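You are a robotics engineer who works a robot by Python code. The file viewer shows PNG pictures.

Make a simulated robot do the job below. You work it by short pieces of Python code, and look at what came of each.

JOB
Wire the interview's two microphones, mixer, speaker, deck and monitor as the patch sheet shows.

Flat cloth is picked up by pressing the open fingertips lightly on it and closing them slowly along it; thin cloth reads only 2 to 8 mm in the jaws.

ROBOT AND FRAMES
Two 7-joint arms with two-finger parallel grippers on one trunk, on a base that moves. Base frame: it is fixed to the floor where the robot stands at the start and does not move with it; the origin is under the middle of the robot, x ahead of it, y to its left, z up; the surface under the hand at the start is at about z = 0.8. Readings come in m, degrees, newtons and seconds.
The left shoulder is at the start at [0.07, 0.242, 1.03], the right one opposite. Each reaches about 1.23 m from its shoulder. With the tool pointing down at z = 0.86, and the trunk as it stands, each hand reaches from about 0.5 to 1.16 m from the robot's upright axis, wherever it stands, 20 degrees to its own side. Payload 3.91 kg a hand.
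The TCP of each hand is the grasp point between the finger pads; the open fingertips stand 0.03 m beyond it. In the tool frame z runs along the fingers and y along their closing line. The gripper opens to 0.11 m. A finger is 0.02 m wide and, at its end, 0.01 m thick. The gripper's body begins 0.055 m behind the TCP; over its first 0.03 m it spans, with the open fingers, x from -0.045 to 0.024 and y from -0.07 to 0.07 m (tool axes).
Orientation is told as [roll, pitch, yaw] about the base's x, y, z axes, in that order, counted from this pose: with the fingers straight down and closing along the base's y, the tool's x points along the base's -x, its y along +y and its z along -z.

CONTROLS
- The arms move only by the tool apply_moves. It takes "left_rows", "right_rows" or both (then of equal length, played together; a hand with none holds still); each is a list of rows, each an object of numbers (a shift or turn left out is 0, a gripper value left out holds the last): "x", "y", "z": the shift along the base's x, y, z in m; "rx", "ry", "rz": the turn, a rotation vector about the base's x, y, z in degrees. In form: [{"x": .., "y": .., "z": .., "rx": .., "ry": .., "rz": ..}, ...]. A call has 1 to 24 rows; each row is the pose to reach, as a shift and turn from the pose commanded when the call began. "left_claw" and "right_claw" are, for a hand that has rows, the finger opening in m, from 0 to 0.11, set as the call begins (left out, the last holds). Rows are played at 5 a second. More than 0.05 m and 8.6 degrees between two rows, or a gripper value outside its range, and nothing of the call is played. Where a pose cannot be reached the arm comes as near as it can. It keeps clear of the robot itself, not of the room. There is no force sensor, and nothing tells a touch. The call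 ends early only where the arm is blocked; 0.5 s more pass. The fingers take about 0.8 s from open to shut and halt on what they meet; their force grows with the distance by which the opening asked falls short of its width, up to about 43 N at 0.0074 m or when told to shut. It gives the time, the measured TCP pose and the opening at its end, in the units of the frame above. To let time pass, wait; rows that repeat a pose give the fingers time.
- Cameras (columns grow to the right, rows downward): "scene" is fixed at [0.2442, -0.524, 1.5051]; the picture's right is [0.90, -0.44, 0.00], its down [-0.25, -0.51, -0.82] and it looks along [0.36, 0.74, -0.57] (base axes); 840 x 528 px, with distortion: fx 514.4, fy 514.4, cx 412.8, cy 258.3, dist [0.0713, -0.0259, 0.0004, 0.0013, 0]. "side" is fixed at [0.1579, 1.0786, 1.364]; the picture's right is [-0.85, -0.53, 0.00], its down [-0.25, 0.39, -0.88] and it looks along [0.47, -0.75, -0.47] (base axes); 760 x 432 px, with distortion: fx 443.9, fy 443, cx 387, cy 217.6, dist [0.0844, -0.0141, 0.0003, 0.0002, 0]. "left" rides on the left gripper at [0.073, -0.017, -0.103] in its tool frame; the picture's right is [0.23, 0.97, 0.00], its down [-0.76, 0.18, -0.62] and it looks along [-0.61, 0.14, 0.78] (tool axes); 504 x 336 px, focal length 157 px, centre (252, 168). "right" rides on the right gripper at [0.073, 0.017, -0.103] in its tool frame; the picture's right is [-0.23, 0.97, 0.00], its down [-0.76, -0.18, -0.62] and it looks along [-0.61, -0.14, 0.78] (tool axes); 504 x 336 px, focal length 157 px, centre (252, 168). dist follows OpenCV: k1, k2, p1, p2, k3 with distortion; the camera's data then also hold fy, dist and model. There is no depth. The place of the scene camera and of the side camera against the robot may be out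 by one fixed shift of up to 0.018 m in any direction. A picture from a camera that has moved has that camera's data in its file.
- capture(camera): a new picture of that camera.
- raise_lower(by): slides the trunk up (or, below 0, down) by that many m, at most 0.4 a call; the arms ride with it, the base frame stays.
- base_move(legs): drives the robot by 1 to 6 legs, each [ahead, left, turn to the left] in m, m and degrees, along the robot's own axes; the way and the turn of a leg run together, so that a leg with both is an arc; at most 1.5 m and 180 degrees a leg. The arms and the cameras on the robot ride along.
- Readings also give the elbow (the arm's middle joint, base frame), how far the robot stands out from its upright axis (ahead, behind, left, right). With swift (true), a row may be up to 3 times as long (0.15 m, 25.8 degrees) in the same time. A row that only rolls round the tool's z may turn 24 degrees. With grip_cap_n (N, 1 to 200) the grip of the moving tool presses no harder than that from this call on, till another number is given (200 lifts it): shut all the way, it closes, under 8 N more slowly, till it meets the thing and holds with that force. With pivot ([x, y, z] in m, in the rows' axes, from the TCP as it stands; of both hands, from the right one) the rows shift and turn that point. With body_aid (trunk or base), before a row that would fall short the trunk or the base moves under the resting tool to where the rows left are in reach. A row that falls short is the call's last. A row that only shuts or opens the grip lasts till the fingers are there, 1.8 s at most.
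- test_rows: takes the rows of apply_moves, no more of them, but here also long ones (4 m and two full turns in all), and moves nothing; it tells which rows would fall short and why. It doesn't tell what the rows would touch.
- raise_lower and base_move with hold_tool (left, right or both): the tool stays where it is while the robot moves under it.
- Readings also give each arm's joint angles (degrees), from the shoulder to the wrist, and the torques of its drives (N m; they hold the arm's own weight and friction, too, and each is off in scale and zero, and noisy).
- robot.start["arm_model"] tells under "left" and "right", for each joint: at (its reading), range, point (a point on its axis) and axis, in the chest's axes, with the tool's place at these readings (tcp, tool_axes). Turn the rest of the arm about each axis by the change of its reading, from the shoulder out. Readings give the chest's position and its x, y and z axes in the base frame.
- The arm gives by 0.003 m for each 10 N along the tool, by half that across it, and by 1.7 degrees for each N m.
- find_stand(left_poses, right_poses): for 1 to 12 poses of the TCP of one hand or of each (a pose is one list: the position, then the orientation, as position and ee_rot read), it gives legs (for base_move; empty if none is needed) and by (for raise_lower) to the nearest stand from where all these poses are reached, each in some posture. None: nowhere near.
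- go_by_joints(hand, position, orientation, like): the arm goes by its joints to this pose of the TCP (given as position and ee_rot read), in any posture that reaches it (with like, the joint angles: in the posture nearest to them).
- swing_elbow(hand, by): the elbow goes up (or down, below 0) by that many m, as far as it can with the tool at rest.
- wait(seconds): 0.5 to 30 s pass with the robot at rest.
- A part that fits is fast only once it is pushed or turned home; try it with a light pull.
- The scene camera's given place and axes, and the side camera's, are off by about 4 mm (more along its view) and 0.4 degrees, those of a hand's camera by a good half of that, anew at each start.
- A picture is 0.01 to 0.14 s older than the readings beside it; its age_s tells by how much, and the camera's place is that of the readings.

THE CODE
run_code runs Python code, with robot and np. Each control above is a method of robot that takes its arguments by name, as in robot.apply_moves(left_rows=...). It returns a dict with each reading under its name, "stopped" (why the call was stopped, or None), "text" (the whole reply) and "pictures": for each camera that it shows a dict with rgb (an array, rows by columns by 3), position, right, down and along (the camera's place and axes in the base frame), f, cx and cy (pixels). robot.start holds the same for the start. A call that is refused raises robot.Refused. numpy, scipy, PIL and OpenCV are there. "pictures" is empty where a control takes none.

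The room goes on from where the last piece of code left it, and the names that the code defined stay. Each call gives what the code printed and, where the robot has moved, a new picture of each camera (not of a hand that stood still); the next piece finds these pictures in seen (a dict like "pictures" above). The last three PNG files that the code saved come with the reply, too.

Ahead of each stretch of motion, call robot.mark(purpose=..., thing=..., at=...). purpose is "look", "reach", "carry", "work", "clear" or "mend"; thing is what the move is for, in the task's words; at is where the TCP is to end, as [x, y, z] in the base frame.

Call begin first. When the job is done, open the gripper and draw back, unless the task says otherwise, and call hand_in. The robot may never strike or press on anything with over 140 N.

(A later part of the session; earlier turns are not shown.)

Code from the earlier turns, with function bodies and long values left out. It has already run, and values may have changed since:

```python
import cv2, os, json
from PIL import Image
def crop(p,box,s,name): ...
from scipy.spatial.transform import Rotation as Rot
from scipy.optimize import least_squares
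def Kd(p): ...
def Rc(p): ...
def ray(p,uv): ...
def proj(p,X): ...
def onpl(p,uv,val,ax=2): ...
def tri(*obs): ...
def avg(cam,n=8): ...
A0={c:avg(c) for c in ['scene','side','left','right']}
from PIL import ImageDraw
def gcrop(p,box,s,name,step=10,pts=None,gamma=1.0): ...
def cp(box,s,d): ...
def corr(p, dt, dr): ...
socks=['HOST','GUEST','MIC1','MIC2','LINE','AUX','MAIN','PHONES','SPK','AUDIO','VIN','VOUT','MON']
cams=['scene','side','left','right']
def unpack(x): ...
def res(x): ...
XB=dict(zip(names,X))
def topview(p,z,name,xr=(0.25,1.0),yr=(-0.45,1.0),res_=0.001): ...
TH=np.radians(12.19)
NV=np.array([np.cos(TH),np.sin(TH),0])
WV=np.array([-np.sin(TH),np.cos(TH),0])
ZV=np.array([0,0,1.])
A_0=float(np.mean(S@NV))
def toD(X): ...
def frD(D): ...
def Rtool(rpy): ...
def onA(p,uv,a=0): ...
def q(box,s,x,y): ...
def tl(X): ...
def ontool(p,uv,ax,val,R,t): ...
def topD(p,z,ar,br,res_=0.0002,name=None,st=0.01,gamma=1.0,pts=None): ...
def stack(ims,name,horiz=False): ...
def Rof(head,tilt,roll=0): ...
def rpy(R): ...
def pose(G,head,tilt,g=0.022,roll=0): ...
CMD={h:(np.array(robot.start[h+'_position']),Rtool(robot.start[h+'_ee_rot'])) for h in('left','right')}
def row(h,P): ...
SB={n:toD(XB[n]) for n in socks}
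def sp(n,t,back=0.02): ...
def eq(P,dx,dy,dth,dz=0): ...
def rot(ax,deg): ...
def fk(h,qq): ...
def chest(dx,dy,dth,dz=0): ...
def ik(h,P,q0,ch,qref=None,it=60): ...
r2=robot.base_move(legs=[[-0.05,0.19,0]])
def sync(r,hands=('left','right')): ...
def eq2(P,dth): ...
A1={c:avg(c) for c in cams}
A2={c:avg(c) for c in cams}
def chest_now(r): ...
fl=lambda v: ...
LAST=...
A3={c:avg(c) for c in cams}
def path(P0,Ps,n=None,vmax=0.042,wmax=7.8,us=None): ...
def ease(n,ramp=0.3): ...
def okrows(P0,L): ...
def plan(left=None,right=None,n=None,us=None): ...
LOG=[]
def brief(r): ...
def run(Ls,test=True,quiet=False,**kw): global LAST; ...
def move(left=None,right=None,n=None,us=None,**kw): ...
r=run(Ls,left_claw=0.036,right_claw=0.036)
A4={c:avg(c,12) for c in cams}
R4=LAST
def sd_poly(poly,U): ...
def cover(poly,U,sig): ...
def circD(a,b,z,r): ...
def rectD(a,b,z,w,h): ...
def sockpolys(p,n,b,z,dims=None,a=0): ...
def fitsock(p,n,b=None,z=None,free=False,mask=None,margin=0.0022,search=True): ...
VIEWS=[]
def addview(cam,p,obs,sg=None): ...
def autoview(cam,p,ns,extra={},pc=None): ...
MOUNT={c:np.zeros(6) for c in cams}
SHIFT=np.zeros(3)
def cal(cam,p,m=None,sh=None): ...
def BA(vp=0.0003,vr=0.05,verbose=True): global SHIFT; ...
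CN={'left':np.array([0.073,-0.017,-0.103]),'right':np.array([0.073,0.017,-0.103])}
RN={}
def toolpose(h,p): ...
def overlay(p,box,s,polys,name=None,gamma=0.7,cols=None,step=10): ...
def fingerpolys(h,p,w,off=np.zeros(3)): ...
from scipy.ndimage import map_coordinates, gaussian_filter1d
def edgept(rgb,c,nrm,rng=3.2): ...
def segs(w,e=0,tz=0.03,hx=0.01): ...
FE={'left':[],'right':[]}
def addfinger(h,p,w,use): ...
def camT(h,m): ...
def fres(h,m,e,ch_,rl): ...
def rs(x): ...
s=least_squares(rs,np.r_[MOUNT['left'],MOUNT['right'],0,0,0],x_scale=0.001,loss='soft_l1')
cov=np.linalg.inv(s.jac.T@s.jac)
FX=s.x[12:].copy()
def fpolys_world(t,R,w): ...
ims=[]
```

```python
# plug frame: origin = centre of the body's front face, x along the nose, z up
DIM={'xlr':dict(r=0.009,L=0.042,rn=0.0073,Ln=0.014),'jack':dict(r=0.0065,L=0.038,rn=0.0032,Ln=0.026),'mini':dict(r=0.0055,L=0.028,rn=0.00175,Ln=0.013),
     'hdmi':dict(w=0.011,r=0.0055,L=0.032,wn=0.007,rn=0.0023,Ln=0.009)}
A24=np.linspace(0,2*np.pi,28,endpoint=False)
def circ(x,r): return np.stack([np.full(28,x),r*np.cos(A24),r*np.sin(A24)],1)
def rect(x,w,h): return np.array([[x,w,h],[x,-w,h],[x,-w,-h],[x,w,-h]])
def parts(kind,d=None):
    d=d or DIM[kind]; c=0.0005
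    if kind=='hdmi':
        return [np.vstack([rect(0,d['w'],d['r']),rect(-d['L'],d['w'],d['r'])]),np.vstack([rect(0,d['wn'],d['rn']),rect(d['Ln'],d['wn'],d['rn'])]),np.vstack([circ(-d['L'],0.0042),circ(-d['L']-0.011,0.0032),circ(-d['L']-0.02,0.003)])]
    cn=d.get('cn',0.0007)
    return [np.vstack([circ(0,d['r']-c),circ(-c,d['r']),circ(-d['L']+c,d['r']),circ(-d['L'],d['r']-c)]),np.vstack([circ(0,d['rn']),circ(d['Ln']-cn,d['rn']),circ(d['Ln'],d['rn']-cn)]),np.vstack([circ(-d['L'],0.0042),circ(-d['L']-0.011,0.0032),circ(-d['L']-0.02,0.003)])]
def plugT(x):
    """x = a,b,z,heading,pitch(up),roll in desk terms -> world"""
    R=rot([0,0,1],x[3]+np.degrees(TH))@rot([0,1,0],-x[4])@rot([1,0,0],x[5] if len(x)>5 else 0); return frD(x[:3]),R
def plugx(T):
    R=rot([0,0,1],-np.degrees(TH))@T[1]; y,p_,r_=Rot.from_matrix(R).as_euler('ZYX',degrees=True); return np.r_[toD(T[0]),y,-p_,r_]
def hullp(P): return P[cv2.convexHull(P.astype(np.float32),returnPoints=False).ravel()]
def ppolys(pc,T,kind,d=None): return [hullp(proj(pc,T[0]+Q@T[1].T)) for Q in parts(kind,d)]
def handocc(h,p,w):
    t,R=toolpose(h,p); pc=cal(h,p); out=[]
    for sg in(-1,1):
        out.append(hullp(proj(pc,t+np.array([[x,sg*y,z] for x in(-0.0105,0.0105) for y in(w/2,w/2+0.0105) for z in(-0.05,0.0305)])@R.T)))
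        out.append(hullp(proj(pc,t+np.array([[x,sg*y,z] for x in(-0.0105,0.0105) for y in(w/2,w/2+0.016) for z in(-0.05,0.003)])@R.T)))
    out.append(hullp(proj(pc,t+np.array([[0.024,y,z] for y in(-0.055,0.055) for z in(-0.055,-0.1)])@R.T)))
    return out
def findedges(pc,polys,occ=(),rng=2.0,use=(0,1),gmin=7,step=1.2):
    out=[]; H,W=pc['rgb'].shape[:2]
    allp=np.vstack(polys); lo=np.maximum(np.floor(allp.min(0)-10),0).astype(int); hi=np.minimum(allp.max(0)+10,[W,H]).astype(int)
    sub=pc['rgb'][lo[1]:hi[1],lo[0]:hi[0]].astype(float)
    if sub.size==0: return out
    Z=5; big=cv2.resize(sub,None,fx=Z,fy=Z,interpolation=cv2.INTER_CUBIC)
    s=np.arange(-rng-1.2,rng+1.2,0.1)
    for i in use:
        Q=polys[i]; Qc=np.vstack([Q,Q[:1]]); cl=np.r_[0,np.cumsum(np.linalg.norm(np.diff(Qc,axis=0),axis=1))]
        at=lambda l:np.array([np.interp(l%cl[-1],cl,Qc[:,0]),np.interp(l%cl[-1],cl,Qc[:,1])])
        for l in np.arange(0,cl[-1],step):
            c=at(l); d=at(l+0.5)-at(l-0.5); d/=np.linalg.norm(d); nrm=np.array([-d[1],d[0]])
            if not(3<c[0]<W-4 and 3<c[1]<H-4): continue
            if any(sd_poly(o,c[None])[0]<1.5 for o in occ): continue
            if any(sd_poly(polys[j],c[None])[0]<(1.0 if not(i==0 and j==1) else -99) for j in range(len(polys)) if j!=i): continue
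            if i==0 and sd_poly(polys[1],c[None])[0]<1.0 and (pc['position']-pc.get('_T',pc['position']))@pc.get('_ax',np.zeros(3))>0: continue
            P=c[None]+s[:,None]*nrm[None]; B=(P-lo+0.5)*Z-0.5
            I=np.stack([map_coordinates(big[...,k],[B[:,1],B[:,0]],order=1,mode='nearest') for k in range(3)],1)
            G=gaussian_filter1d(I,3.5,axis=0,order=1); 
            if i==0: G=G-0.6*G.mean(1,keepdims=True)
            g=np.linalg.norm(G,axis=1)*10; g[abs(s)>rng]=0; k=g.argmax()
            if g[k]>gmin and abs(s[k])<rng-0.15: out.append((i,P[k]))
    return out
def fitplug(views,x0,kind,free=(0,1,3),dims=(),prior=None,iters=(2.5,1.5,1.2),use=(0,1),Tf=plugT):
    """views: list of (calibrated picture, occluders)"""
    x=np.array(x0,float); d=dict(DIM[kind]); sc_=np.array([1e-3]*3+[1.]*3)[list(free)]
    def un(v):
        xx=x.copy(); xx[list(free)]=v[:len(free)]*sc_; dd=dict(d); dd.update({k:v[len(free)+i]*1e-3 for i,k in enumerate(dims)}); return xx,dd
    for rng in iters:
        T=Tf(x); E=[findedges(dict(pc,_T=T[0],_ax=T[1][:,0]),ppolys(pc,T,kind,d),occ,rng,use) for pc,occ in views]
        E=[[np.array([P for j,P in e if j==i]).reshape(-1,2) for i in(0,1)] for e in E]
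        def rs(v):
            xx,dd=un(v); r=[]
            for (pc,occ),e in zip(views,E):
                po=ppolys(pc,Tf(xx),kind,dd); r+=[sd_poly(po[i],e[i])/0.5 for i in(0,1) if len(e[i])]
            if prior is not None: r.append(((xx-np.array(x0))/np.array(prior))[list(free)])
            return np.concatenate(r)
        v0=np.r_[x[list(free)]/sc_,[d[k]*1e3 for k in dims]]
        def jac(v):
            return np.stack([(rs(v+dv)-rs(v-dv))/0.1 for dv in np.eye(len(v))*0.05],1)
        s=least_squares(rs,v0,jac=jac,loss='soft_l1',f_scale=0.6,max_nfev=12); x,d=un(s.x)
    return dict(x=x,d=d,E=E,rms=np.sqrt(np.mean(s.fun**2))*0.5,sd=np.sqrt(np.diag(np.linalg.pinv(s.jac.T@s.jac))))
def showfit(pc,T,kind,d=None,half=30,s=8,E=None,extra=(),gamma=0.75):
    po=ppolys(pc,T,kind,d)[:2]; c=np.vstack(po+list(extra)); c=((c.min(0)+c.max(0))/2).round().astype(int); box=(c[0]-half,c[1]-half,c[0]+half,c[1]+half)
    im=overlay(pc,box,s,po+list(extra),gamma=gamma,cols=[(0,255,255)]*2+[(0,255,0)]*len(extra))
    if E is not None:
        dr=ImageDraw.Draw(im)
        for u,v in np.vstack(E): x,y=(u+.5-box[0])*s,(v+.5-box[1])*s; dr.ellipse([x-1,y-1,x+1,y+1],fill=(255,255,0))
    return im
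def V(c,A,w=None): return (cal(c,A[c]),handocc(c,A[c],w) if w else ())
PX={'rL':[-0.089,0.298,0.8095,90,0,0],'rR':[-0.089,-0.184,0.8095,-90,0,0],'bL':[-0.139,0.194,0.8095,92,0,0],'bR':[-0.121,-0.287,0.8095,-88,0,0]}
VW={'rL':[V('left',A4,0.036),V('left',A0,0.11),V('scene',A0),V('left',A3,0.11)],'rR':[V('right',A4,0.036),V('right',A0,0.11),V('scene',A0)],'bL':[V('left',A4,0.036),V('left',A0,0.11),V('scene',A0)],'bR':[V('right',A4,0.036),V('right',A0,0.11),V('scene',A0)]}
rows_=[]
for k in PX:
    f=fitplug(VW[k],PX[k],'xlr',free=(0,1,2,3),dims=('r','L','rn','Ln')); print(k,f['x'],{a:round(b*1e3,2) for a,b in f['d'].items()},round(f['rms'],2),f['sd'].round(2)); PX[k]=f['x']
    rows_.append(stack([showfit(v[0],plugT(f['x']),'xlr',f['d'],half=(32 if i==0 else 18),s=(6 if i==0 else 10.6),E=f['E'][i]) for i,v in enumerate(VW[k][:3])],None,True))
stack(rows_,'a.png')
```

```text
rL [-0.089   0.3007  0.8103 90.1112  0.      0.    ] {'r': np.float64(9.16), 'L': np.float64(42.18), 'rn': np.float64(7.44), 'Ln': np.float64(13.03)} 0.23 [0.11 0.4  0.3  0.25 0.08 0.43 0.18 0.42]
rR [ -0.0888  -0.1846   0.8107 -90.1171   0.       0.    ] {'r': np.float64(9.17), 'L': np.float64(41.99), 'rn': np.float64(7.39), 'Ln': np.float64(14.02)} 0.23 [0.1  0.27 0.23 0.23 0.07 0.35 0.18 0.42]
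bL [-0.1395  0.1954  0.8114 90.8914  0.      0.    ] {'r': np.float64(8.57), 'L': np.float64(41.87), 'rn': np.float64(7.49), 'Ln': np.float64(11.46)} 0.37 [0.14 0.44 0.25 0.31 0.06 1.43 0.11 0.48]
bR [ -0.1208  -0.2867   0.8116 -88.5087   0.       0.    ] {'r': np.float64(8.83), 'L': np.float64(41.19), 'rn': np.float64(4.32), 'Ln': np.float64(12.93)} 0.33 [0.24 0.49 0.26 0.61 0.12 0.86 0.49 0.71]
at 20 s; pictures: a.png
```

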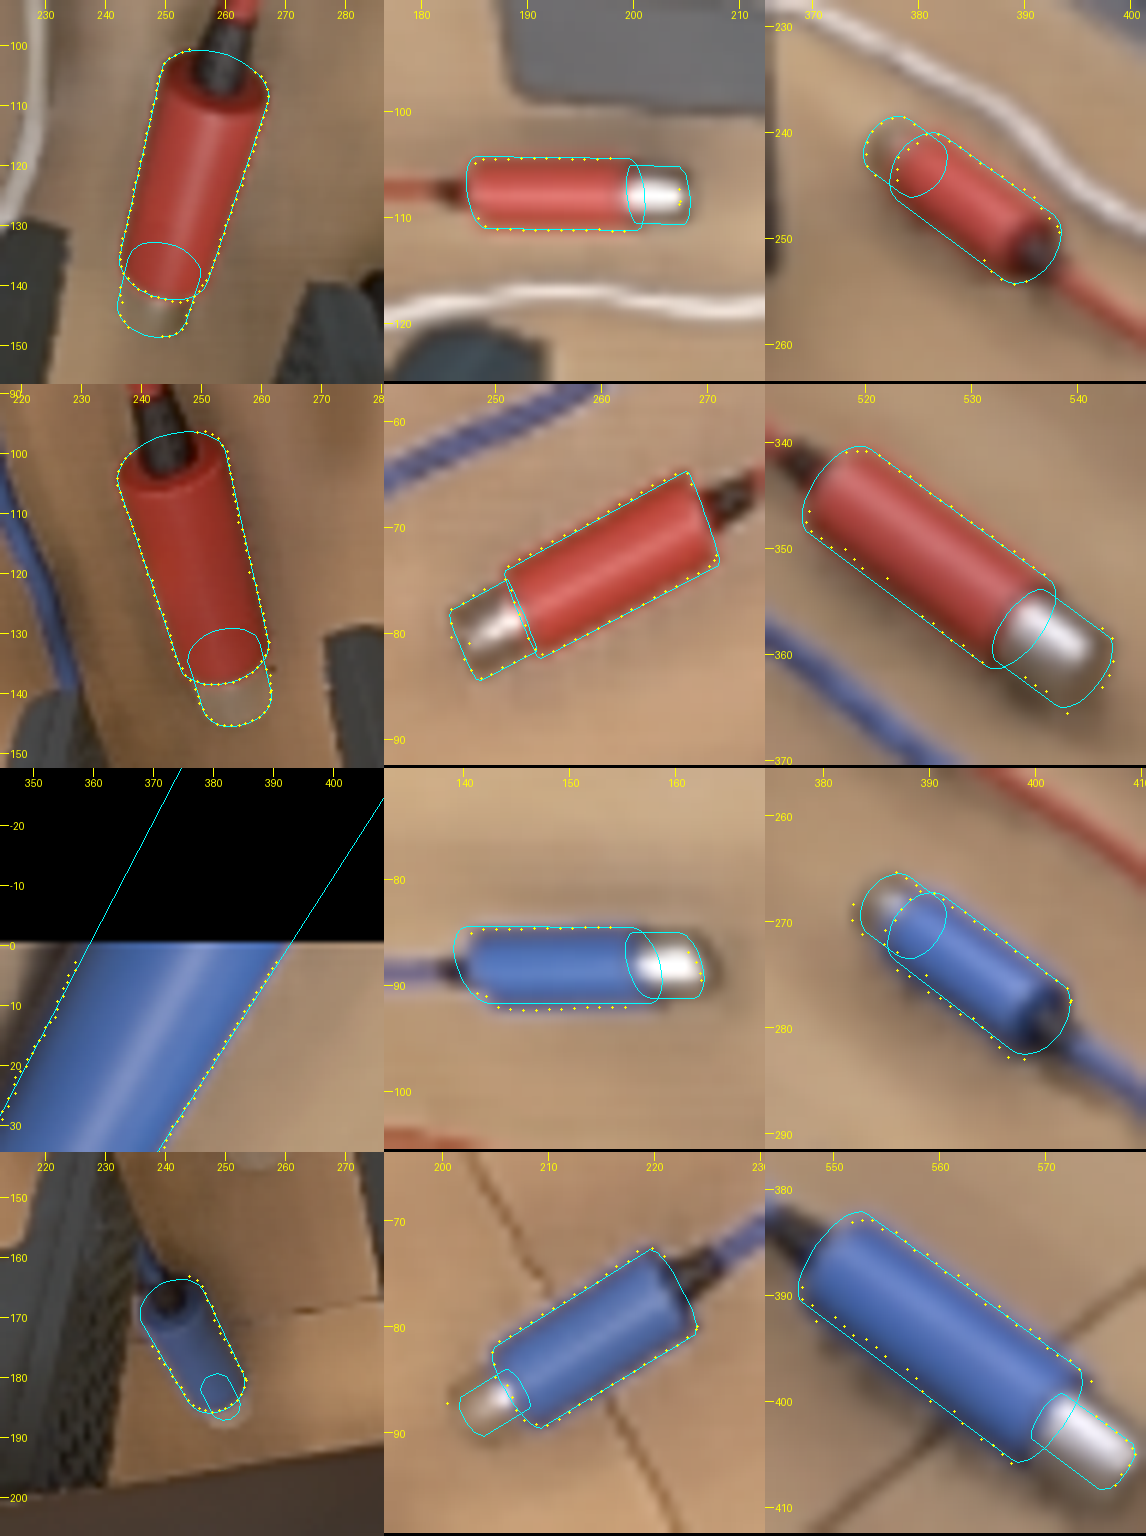

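```python
DIM['xlr'].update(r=0.0091,L=0.042,rn=0.0074,Ln=0.014)
# keep only clean finger edge points
for i,h in enumerate(('left','right')):
    rr=fres(h,s.x[6*i:6*i+6],*FX) if len(s.x)==15 else None
    FE[h]=[f for f,e in zip(FE[h],rr) if abs(e)<0.6 and f[0]!='rail']
def BA(vp=0.0003,vr=0.05,verbose=True,zprior=(0.8311,0.0006)):
    global SHIFT,FX
    nm=sorted({k for v in VIEWS for k in v['obs']}); nv=len(VIEWS)
    for n in nm:
        if n not in XB: XB[n]=tri(*[(cal(v['cam'],v['p']),v['obs'][n]) for v in VIEWS if n in v['obs']])[0]
    si=[nm.index(n) for n in socks]
    def un(x): return x[:3],x[3:27].reshape(4,6),x[30:30+6*nv].reshape(nv,6),x[30+6*nv:].reshape(-1,3)
    def camv(v,sh,M,d): return corr(cal(v['cam'],v['p'],M[cams.index(v['cam'])],sh),d[:3],d[3:])
    cache={}
    def rs(x):
        sh,M,D,X=un(x); r=[sh/0.01,(M[:2,:3]/0.003).ravel(),(M[2:,:3]/0.0015).ravel(),(M[:,3:]/np.radians(0.25)).ravel(),x[27:30]/0.001]
        key=x[15:30].tobytes()
        if key not in cache: cache[key]=np.r_[fres('left',M[2],*x[27:30]),fres('right',M[3],*x[27:30])]/0.7
        r.append(cache[key])
        for v,d in zip(VIEWS,D):
            k=1 if v['cam'] in('left','right') else 0.01
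            r+=[d[:3]/(vp*k),d[3:]/np.radians(vr*k)]
            ks=list(v['obs']); r.append(((proj(camv(v,sh,M,d),X[[nm.index(n) for n in ks]])-np.array([v['obs'][n] for n in ks]))/np.array([v['sg'].get(n,0.4) for n in ks])[:,None]).ravel())
        Sx=X[si]; r.append((Sx[:,2]-Sx[:,2].mean())/0.00005); pf=np.polyfit(Sx[:,1],Sx[:,0],1); r.append((Sx[:,0]-np.polyval(pf,Sx[:,1]))/0.00005); r.append([(Sx[:,2].mean()-zprior[0])/zprior[1]])
        return np.concatenate(r)
    x0=np.r_[SHIFT,np.array([MOUNT[c] for c in cams]).ravel(),FX,np.zeros(6*nv),np.array([XB[n] for n in nm]).ravel()]
    s=least_squares(rs,x0,x_scale=0.001,max_nfev=6); s=least_squares(rs,s.x,x_scale=0.001,loss='soft_l1',f_scale=2,max_nfev=8)
    sh,M,D,X=un(s.x); SHIFT=sh; FX=s.x[27:30]
    for c,m in zip(cams,M): MOUNT[c]=m
    XB.update(zip(nm,X)); setdesk()
    if verbose:
        print('shift',sh,'cost',s.cost,'FX',FX*1e3,'TH',np.degrees(TH),A_0)
        for i,c in enumerate(cams): print(c,(M[i,:3]*1e3).round(2),np.degrees(M[i,3:]).round(2))
        for v,d in zip(VIEWS,D):
            e=np.array([proj(camv(v,sh,M,d),XB[n])-v['obs'][n] for n in v['obs']]); print(v['cam'],(d[:3]*1e3).round(2),np.degrees(d[3:]).round(2),'rms',e.std().round(2))
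        print({n:(SB[n]*1e3).round(1).tolist() for n in socks})
def setdesk():
    global TH,NV,WV,A_0
    S=np.array([XB[n] for n in socks]); TH=np.arctan(-np.polyfit(S[:,1],S[:,0],1)[0]); NV=np.array([np.cos(TH),np.sin(TH),0]); WV=np.array([-np.sin(TH),np.cos(TH),0]); A_0=float(np.mean(S@NV))
    SB.update({n:toD(XB[n]) for n in socks})
import time; t_=time.time(); BA(); print(time.time()-t_)
VW={'rL':[V('left',A4,0.036),V('left',A0,0.11),V('scene',A0)],'rR':[V('right',A4,0.036),V('right',A0,0.11),V('scene',A0)]}
for k in VW:
    PX[k][2]-=0.0015
    f=fitplug(VW[k],PX[k],'xlr',free=(0,1,2,3)); print(k,f['x'],round(f['rms'],2),f['sd'].round(2)); PX[k]=f['x']
```

```text
shift [-0.0078 -0.0095 -0.0066] cost 61.78548814966925 FX [ 0.9608  0.3054 -0.    ] TH 12.15011370410797 0.7944498487179159
scene [ 0.94  2.74 -1.2 ] [-0.18 -0.19  0.05]
side [-0.59  0.09 -2.01] [-0.08 -0.11  0.1 ]
left [-0.85 -1.17 -0.51] [-0.16  0.2   0.11]
right [-0.19 -1.17 -0.92] [-0.22  0.05  0.25]
scene [-0. -0. -0.] [-0.  0.  0.] rms 0.15
side [-0.  0.  0.] [ 0. -0.  0.] rms 0.21
left [0.03 0.09 0.13] [-0.01 -0.03 -0.04] rms 0.21
right [ 0.16 -0.03  0.11] [ 0.   -0.04 -0.01] rms 0.21
left [-0.1  -0.1  -0.09] [-0.01  0.02  0.03] rms 0.16
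left [ 0.22 -0.43 -0.14] [-0.04 -0.01  0.01] rms 0.04
right [-0.34  0.53 -0.14] [ 0.03  0.03 -0.  ] rms 0.2
{'HOST': [-0.0, 629.3, 831.7], 'GUEST': [0.0, 528.9, 831.7], 'MIC1': [-0.0, 440.6, 831.7], 'MIC2': [-0.0, 392.5, 831.7], 'LINE': [0.0, 345.4, 831.7], 'AUX': [0.0, 302.3, 831.7], 'MAIN': [0.0, 259.3, 831.7], 'PHONES': [-0.0, 216.2, 831.7], 'SPK': [0.0, 127.8, 831.7], 'AUDIO': [0.0, 37.6, 831.7], 'VIN': [0.0, -17.6, 831.7], 'VOUT': [0.0, -72.6, 831.7], 'MON': [-0.0, -188.1, 831.7]}
3.981858730316162
rL [-0.0899  0.3015  0.8095 90.0756  0.      0.    ] 0.24 [0.12 0.28 0.32 0.26]
rR [ -0.0885  -0.1844   0.8096 -90.1685   0.       0.    ] 0.3 [0.1  0.2  0.2  0.24]
at 20 s; pictures: none, as the robot has not moved
```

```python
ZT=0.8005
def resync(A,hands=('left','right')):
    for h in hands: CMD[h]=toolpose(h,A[h])
def grasp_pose(x,kind,tilt,back,clear=0.0015,roll=0):
    T=plugT(x); G=toD(T[0]-T[1][:,0]*back); t=np.radians(tilt)
    g=0.03-((x[2]-ZT)-clear-0.01*np.sin(t))/np.cos(t)
    return pose(G,x[3],tilt,g,roll)
def look(cs=cams,n=10): return {c:avg(c,n) for c in cs}
def up(P,dz): return (P[0]+np.array([0,0,dz]),P[1])
resync(A4)
GL=grasp_pose(PX['rL'],'xlr',15,0.023); GR=grasp_pose(PX['rR'],'xlr',15,0.023)
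print(toD(GL[0]),toD(GR[0]))
r=move([up(GL,0.015),GL],[up(GR,0.015),GR],n=7,left_claw=0.029,right_claw=0.029)
A5=look()
ims=[]
for h,k in(('left','rL'),('right','rR')):
    t,R=toolpose(h,A5[h]); print(h,(toD(t)-toD(CMD[h][0]))*1e3,np.degrees(Rot.from_matrix(R@CMD[h][1].T).as_rotvec()))
    f=fitplug([V(h,A5,0.029)],PX[k],'xlr',free=(0,1,3)); print(f['x'],f['rms'],'in tool',R.T@(plugT(f['x'])[0]-t))
    ims.append(showfit(cal(h,A5[h]),plugT(PX[k]),'xlr',half=40,s=8,E=f['E'][0],extra=fingerpolys(h,A5[h],0.029)))
stack(ims,'a.png',True)
```

```text
[-0.0898  0.2721  0.8336] [-0.0884 -0.155   0.8336]
t 21.9 stopped None
 left tcpD [-0.0901  0.2711  0.8339] err(mm) [-0.3 -0.9  0.3] roterr [0.2 0.  0.2] w 0.0288 q [  82   48  -97  114 -106   94  -22] elb [-0.32  0.66  1.12]
 right tcpD [-0.0902 -0.154   0.8321] err(mm) [-1.7  1.  -1.5] roterr [-0.4 -0.2 -0.3] w 0.0295 q [  87   44 -103  113 -104   91  -18] elb [-0.3  -0.55  1.14]
 chest [0.0179, 0.0453, 1.1709]
left [-0.2052 -1.1275  0.4206] [0.1177 0.146  0.1716]
[-0.0899  0.3008  0.8095 90.1773  0.      0.    ] 0.24407298058785484 in tool [-0.0225 -0.0003  0.0315]
right [ 0.4374  0.6228 -1.2648] [-0.2234 -0.2077 -0.1925]
[ -0.0864  -0.1831   0.8096 -89.797    0.       0.    ] 0.4035962428977603 in tool [-0.0217  0.0017  0.0295]
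at 22 s; pictures: scene, right, left, side, a.png
```

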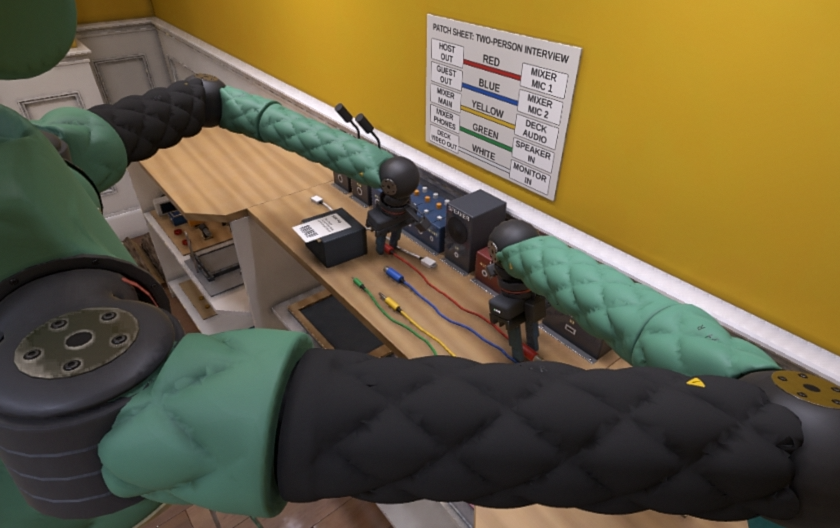

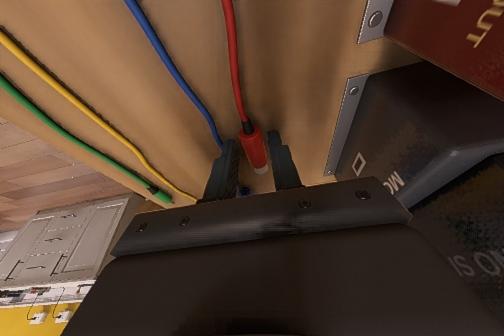

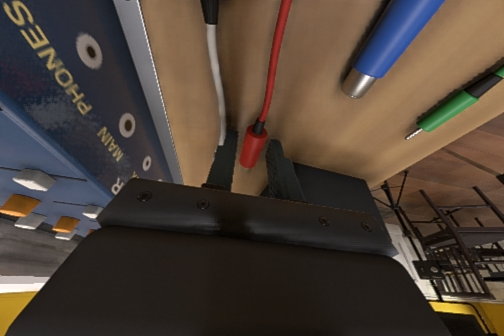

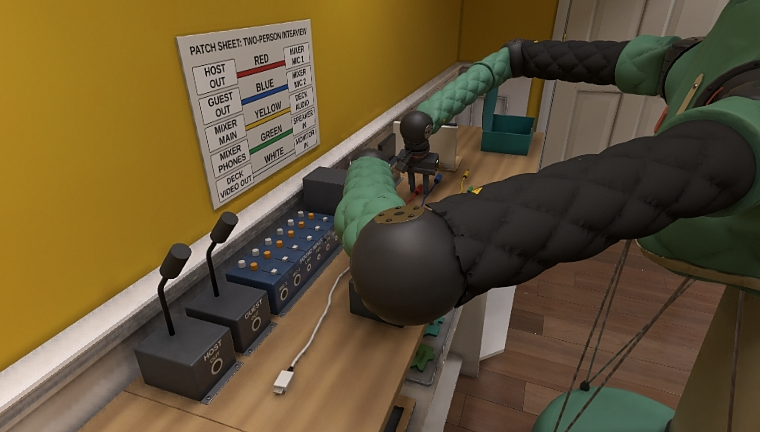

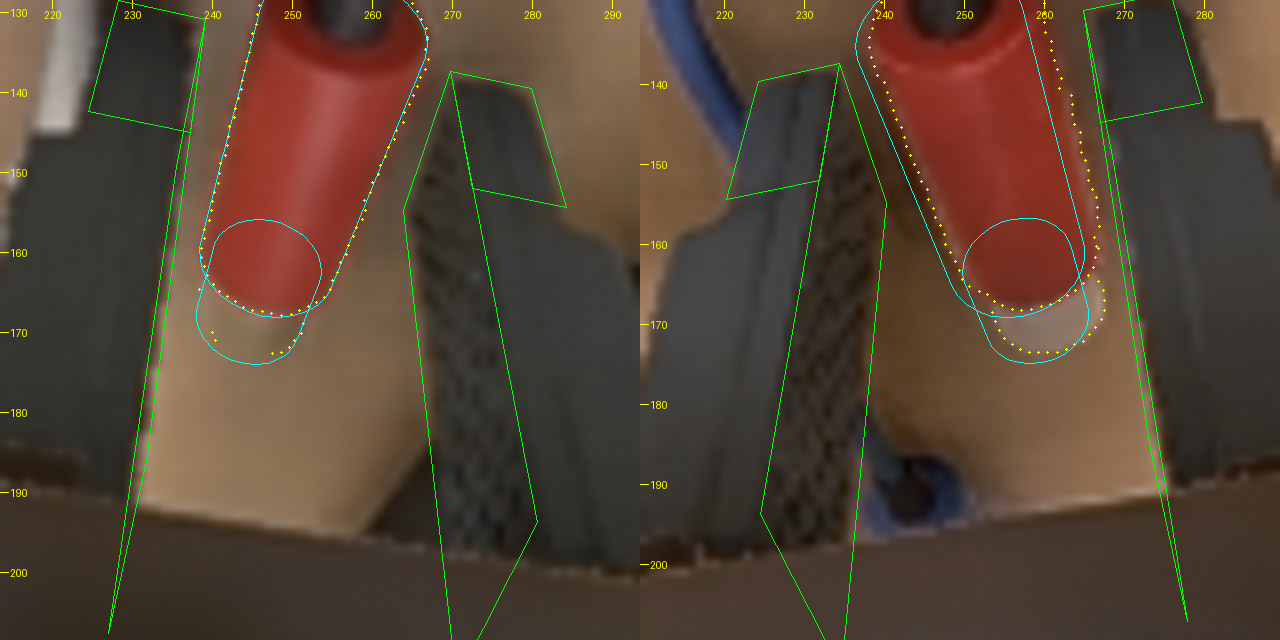

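```python
def fuse(h,p,rd):
    if p.get('fused'): return p
    t1,R1=toolpose(h,p); t2,R2=np.array(rd[h+'_position']),Rtool(rd[h+'_ee_rot'])
    Rm=Rot.from_matrix([R1,R2]).mean().as_matrix(); c=0.5*(np.array(p['position'])+t2+R2@CN[h])
    M=RN[h]@Rm.T; p.update(position=c,right=M[0],down=M[1],along=M[2],fused=True); return p
R5=LAST
for A,rd in((A0,robot.start),(A4,R4),(A5,R5)):
    for h in('left','right'): fuse(h,A[h],rd)
fuse('left',A3['left'],dict(left_position=[0.4885,0.4948,1.0207],left_ee_rot=[0,-15.1,84.2]))
def look(cs=cams,n=10):
    A={c:avg(c,n) for c in cs}
    for h in('left','right'):
        if h in A: fuse(h,A[h],LAST); A[h]['w']=LAST[h+'_gripper_width']
    return A
gcrop(A5['right'],(300,0,420,200),6,'a.png',gamma=0.6)
gcrop(A4['right'],(300,0,420,200),6,'b.png',gamma=0.6)
stack([Image.open('a.png'),Image.open('b.png')],'a.png',True); os.remove('b.png')
```

```text
at 22 s; pictures: a.png
```

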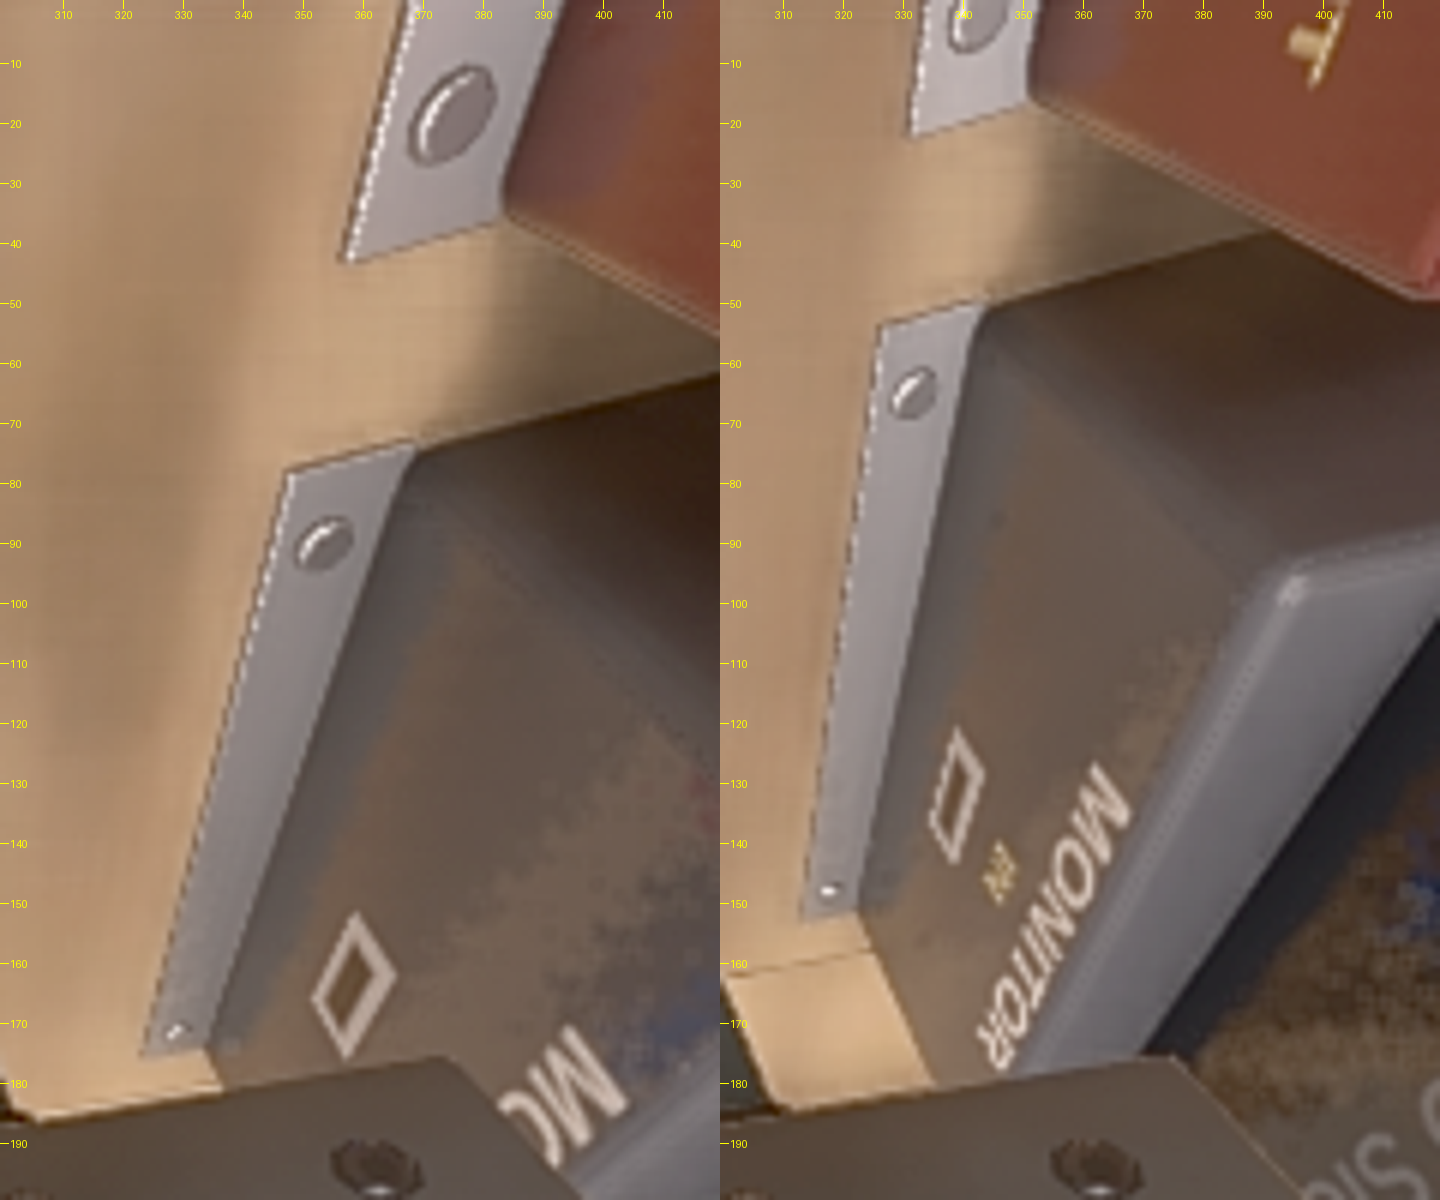

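```python
PK={'r':'xlr','b':'xlr','y':'jack','g':'mini','w':'hdmi'}
def plugobs(cam,p,k,w=None,x=None):
    kind=PK[k[0]]; pc=cal(cam,p); f=fitplug([(pc,handocc(cam,p,w) if w else ())],PX[k] if x is None else x,kind,free=(0,1,3),prior=[.003,.003,1,2,1,1],iters=(3,1.8,1.2))
    T=plugT(f['x']); return proj(pc,T[0]-T[1][:,0]*DIM[kind]['L']/2)
def getview(p): return [v for v in VIEWS if v['p'] is p][0]
def addobs(p,d,sg):
    v=getview(p); v['obs'].update({k:np.array(u,float) for k,u in d.items()}); v['sg'].update({k:sg for k in d})
autoview('left',A5['left'],['PHONES','MAIN','AUX']); autoview('right',A5['right'],['MON'])
addobs(A5['right'],cp((300,0),6,dict(s_dR=(453,115),s_mL=(323,544),s_mR=(179,1032),c_dR=(343,264),c_mL=(286,469),c_mR=(140,1057))),0.3)
addobs(A4['right'],cp((300,0),6,dict(s_dR=(256,17),s_mL=(193,393),s_mR=(110,890),c_dR=(187,139),c_mL=(159,323),c_mR=(78,922))),0.3)
for v in VIEWS:
    for k in('rRb','bRb','gRb','yRb','gLb','yLb'):
        if k in v['obs']: v['sg'][k]=1.0
for A,c,w,ks in((A0,'left',.11,['rL','bL']),(A0,'right',.11,['rR','bR']),(A0,'scene',None,['rL','rR','bL','bR']),(A4,'left',.036,['rL']),(A4,'right',.036,['rR']),(A5,'left',.029,['rL']),(A5,'right',.029,['rR'])):
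    addobs(A[c],{'P_'+k:plugobs(c,A[c],k,w) for k in ks},0.2)
from scipy.sparse import lil_matrix
def BA(vp=0.0006,vr=0.08,verbose=True,zprior=(0.8311,0.0008)):
    global SHIFT,FX,ZT
    nm=sorted({k for v in VIEWS for k in v['obs']}); nv=len(VIEWS)
    for n in nm:
        if n not in XB:
            o=[(cal(v['cam'],v['p']),v['obs'][n]) for v in VIEWS if n in v['obs']]
            XB[n]=tri(*o)[0] if len(o)>1 else onpl(*o[0],ZT+0.005)
    si=[nm.index(n) for n in socks]; sci=[i for i,n in enumerate(nm) if n[:2]=='s_']; ci=[i for i,n in enumerate(nm) if n[:2]=='c_']
    pi_=[i for i,n in enumerate(nm) if n[:2]=='P_']; pr=np.array([DIM[PK[nm[i][2]]]['r'] for i in pi_])
    def un(x): return x[:3],x[3:27].reshape(4,6),x[30:30+6*nv].reshape(nv,6),x[30+6*nv:].reshape(-1,3)
    def camv(v,sh,M,d): return corr(cal(v['cam'],v['p'],M[cams.index(v['cam'])],sh),d[:3],d[3:])
    cache={}; IDX=[[nm.index(n) for n in v['obs']] for v in VIEWS]; UV=[np.array(list(v['obs'].values())) for v in VIEWS]; SG=[np.array([v['sg'].get(n,0.4) for n in v['obs']])[:,None] for v in VIEWS]
    def rs(x):
        sh,M,D,X=un(x); r=[sh/0.01,(M[:2,:3]/0.003).ravel(),(M[2:,:3]/0.0015).ravel(),(M[:,3:]/np.radians(0.25)).ravel(),x[27:30]/0.001]
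        key=x[15:30].tobytes()
        if key not in cache: cache[key]=np.r_[fres('left',M[2],*x[27:30]),fres('right',M[3],*x[27:30])]/0.7
        r.append(cache[key])
        for j,(v,d) in enumerate(zip(VIEWS,D)):
            k=1 if v['cam'] in('left','right') else 0.01
            key=(j,sh.tobytes() if k!=1 else 0,M[cams.index(v['cam'])].tobytes(),d.tobytes(),X[IDX[j]].tobytes())
            if key not in cache: cache[key]=np.r_[d[:3]/(vp*k),d[3:]/np.radians(vr*k),((proj(camv(v,sh,M,d),X[IDX[j]])-UV[j])/SG[j]).ravel()]
            r.append(cache[key])
        Sx=X[si]; r.append((Sx[:,2]-Sx[:,2].mean())/0.00005); pf=np.polyfit(Sx[:,1],Sx[:,0],1); r.append((Sx[:,0]-np.polyval(pf,Sx[:,1]))/0.00005); r.append([(Sx[:,2].mean()-zprior[0])/zprior[1]])
        for g in(sci,ci):
            aa=X[g,0]-np.polyval(pf,X[g,1]); r+=[(aa-aa.mean())/0.0001,(X[g,2]-X[g,2].mean())/0.0001]
        zz=X[pi_,2]-pr; r.append((zz-zz.mean())/0.0002)
        return np.concatenate(r)
    x0=np.r_[SHIFT,np.array([MOUNT[c] for c in cams]).ravel(),FX,np.zeros(6*nv),np.array([XB[n] for n in nm]).ravel()]
    s=least_squares(rs,x0,x_scale=0.001,max_nfev=5); s=least_squares(rs,s.x,x_scale=0.001,loss='soft_l1',f_scale=2,max_nfev=6)
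    sh,M,D,X=un(s.x); SHIFT=sh.copy(); FX=s.x[27:30].copy()
    for c,m in zip(cams,M): MOUNT[c]=m.copy()
    XB.update(zip(nm,X)); setdesk(); ZT=float(np.mean(X[pi_,2]-pr))
    for v,d in zip(VIEWS,D): v['p']['d']=d.copy()
    if verbose:
        print('shift',sh,'cost',round(s.cost,1),'FX',FX*1e3,'TH',np.degrees(TH),A_0,'ZT',ZT)
        for i,c in enumerate(cams): print(c,(M[i,:3]*1e3).round(2),np.degrees(M[i,3:]).round(2))
        for j,(v,d) in enumerate(zip(VIEWS,D)):
            e=proj(camv(v,sh,M,d),X[IDX[j]])-UV[j]
            if j>=nv-8: print(v['cam'],(d[:3]*1e3).round(2),np.degrees(d[3:]).round(2),'rms',e.std().round(2))
        print({n:float((SB[n][1]*1e3).round(1)) for n in socks},SB['HOST'][2]); print({nm[i]:(toD(X[i])*1e3).round(1).tolist() for i in pi_+sci[:1]+ci[:1]})
def best(cam,p):
    d=p.get('d',np.zeros(6)); return corr(cal(cam,p),d[:3],d[3:])
def besttool(h,p):
    pc=best(h,p); ct=camT(h,MOUNT[h]); R=Rc(pc).T@Rc(ct); u,s_,vt=np.linalg.svd(R); R=u@vt
    return pc['position']-R@ct['position'],R
BA()
HOLD={}
for h,k in(('left','rL'),('right','rR')):
    t,R=besttool(h,A5[h]); PX[k][2]=ZT+DIM['xlr']['r']
    f=fitplug([(best(h,A5[h]),handocc(h,A5[h],0.029))],PX[k],'xlr',free=(0,1,3),iters=(3,1.5,1.2)); PX[k]=f['x']; T=plugT(f['x'])
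    print(h,f['x'],f['rms'],'in tool',R.T@(T[0]-t),'cmd err',(toD(t)-toD(CMD[h][0]))*1e3, 'tip clear',(t+R@[0.01,0,0.03])[2]-ZT); HOLD[h]=(R.T@(T[0]-t),R.T@T[1])
```

```text
shift [-0.0071 -0.0083 -0.0064] cost 68.9 FX [ 0.7676  0.3735 -0.    ] TH 12.130702098187541 0.7941794996190293 ZT 0.8006393276905064
scene [-0.32  2.11 -0.51] [-0.24 -0.16  0.11]
side [-0.61 -0.58 -0.62] [-0.12 -0.05  0.02]
left [-0.72 -1.06 -0.03] [-0.12  0.15  0.06]
right [-0.64 -1.12 -0.24] [-0.18  0.21  0.25]
side [0. 0. 0.] [0. 0. 0.] rms 0.23
left [-0.07  0.89  0.3 ] [ 0.04 -0.05 -0.04] rms 0.24
right [ 0.07  0.03 -0.29] [ 0.02 -0.01 -0.01] rms 0.24
left [ 0.01 -0.65  0.04] [-0.01  0.01  0.02] rms 0.15
left [ 0.53 -0.64 -0.13] [-0.05 -0.04  0.03] rms 0.05
right [ 0.12  0.84 -0.12] [0.03 0.   0.04] rms 0.26
left [ 0.13 -0.24  0.14] [-0.01 -0.   -0.  ] rms 0.02
right [-0.9  -0.03 -0.18] [-0.03  0.05  0.01] rms 0.18
{'HOST': 629.4, 'GUEST': 529.2, 'MIC1': 441.0, 'MIC2': 393.1, 'LINE': 346.0, 'AUX': 303.0, 'MAIN': 259.9, 'PHONES': 216.8, 'SPK': 128.8, 'AUDIO': 38.7, 'VIN': -16.4, 'VOUT': -71.3, 'MON': -186.6} 0.8315868764345721
{'P_bL': [-138.6, 171.3, 809.7], 'P_bR': [-120.4, -261.4, 809.8], 'P_rL': [-89.6, 279.7, 809.8], 'P_rR': [-88.3, -161.5, 809.6], 's_dL': [-6.2, 58.7, 802.3], 'c_dR': [-12.0, -101.4, 801.0]}
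left [-0.0897  0.3008  0.8097 90.1288  0.      0.    ] 0.23011495539278964 in tool [-0.0224 -0.0003  0.0313] cmd err [-0.166  -1.2985  0.5016] tip clear 0.0018569203225670128
right [ -0.0881  -0.1821   0.8097 -89.6831   0.       0.    ] 0.36289237621934134 in tool [-0.0214  0.0018  0.029 ] cmd err [-1.5919  0.9406 -1.5014] tip clear -0.0001516928611946522
at 22 s; pictures: none, as the robot has not moved
```

```python
def resync(A,hands=('left','right')):
    for h in hands: CMD[h]=besttool(h,A[h])
resync(A5)
def shiftT(P,v): return (P[0]+P[1]@np.array(v),P[1])
def shiftD(P,v): return (P[0]+v[0]*NV+v[1]*WV+v[2]*ZV,P[1])
pr_=up(shiftT(CMD['right'],[0,0.0015,0]),0.0007); pl_=CMD['left']
r=run({'left':[pl_]*5,'right':[pr_]*5},left_claw=0.0,right_claw=0.0)
A6=look()
def toolcam(h,p):
    pc=camT(h,MOUNT[h]); pc['rgb']=p['rgb']; return pc
def occT(h,w):
    pc=camT(h,MOUNT[h]); out=[]
    for sg in(-1,1):
        out.append(hullp(proj(pc,np.array([[x,sg*y,z] for x in(-0.0102,0.0102) for y in(w/2+0.0005,w/2+0.0105) for z in(-0.05,0.0302)]))))
        out.append(hullp(proj(pc,np.array([[x,sg*y,z] for x in(-0.0102,0.0102) for y in(w/2+0.0005,w/2+0.016) for z in(-0.05,0.003)]))))
    out.append(hullp(proj(pc,np.array([[0.024,y,z] for y in(-0.055,0.055) for z in(-0.055,-0.1)]))))
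    return out
def holdT(H0):
    # x = shift along plug x,y,z and yaw, pitch, roll, relative to the pose H0 in the tool frame, about the grip (body centre)
    def Tf(x):
        R=rot([0,0,1],x[3])@rot([0,1,0],-x[4])@rot([1,0,0],x[5]); c=np.array([-0.02,0,0])
        return H0[0]+H0[1]@(np.array(x[:3])+c-R@c),H0[1]@R
    return Tf
ims=[]
for h in('left','right'):
    H0=HOLD[h]; H0=(H0[0]*[1,0,1],H0[1]); Tf=holdT(H0); w=A6[h]['w']
    f=fitplug([(toolcam(h,A6[h]),occT(h,w))],np.zeros(6),'xlr',free=(0,1,3),Tf=Tf,prior=[.002,.002,.001,2,2,1]); print(h,w,f['x'],f['rms'],f['sd'])
    ims.append(showfit(toolcam(h,A6[h]),Tf(f['x']),'xlr',half=36,s=10,E=f['E'][0],extra=occT(h,w)[:4:2])); HOLD[h]=Tf(f['x'])
stack(ims,'a.png',True)
```

```text
t 23.0 stopped None
 left tcpD [-0.0893  0.2718  0.8337] err(mm) [ 0.5  0.8 -0.4] roterr [0. 0. 0.] w 0.0177 q [  82   48  -97  114 -106   94  -22] elb [-0.32  0.66  1.12]
 right tcpD [-0.0892 -0.1548  0.8343] err(mm) [-1.  -1.   1.5] roterr [-0.1  0.1 -0.1] w 0.0176 q [  87   44 -103  113 -104   91  -18] elb [-0.29 -0.55  1.14]
 chest [0.018, 0.0453, 1.1709]
left 0.0177 [0.0005 0.     0.     0.2005 0.     0.    ] 0.23552677870384864 [0.1965 0.1207 0.3417]
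right 0.0176 [-0.0002  0.0004  0.     -0.9447  0.      0.    ] 0.2929829330369721 [0.194  0.1335 0.38  ]
at 23 s; pictures: scene, right, left, side, a.png
```

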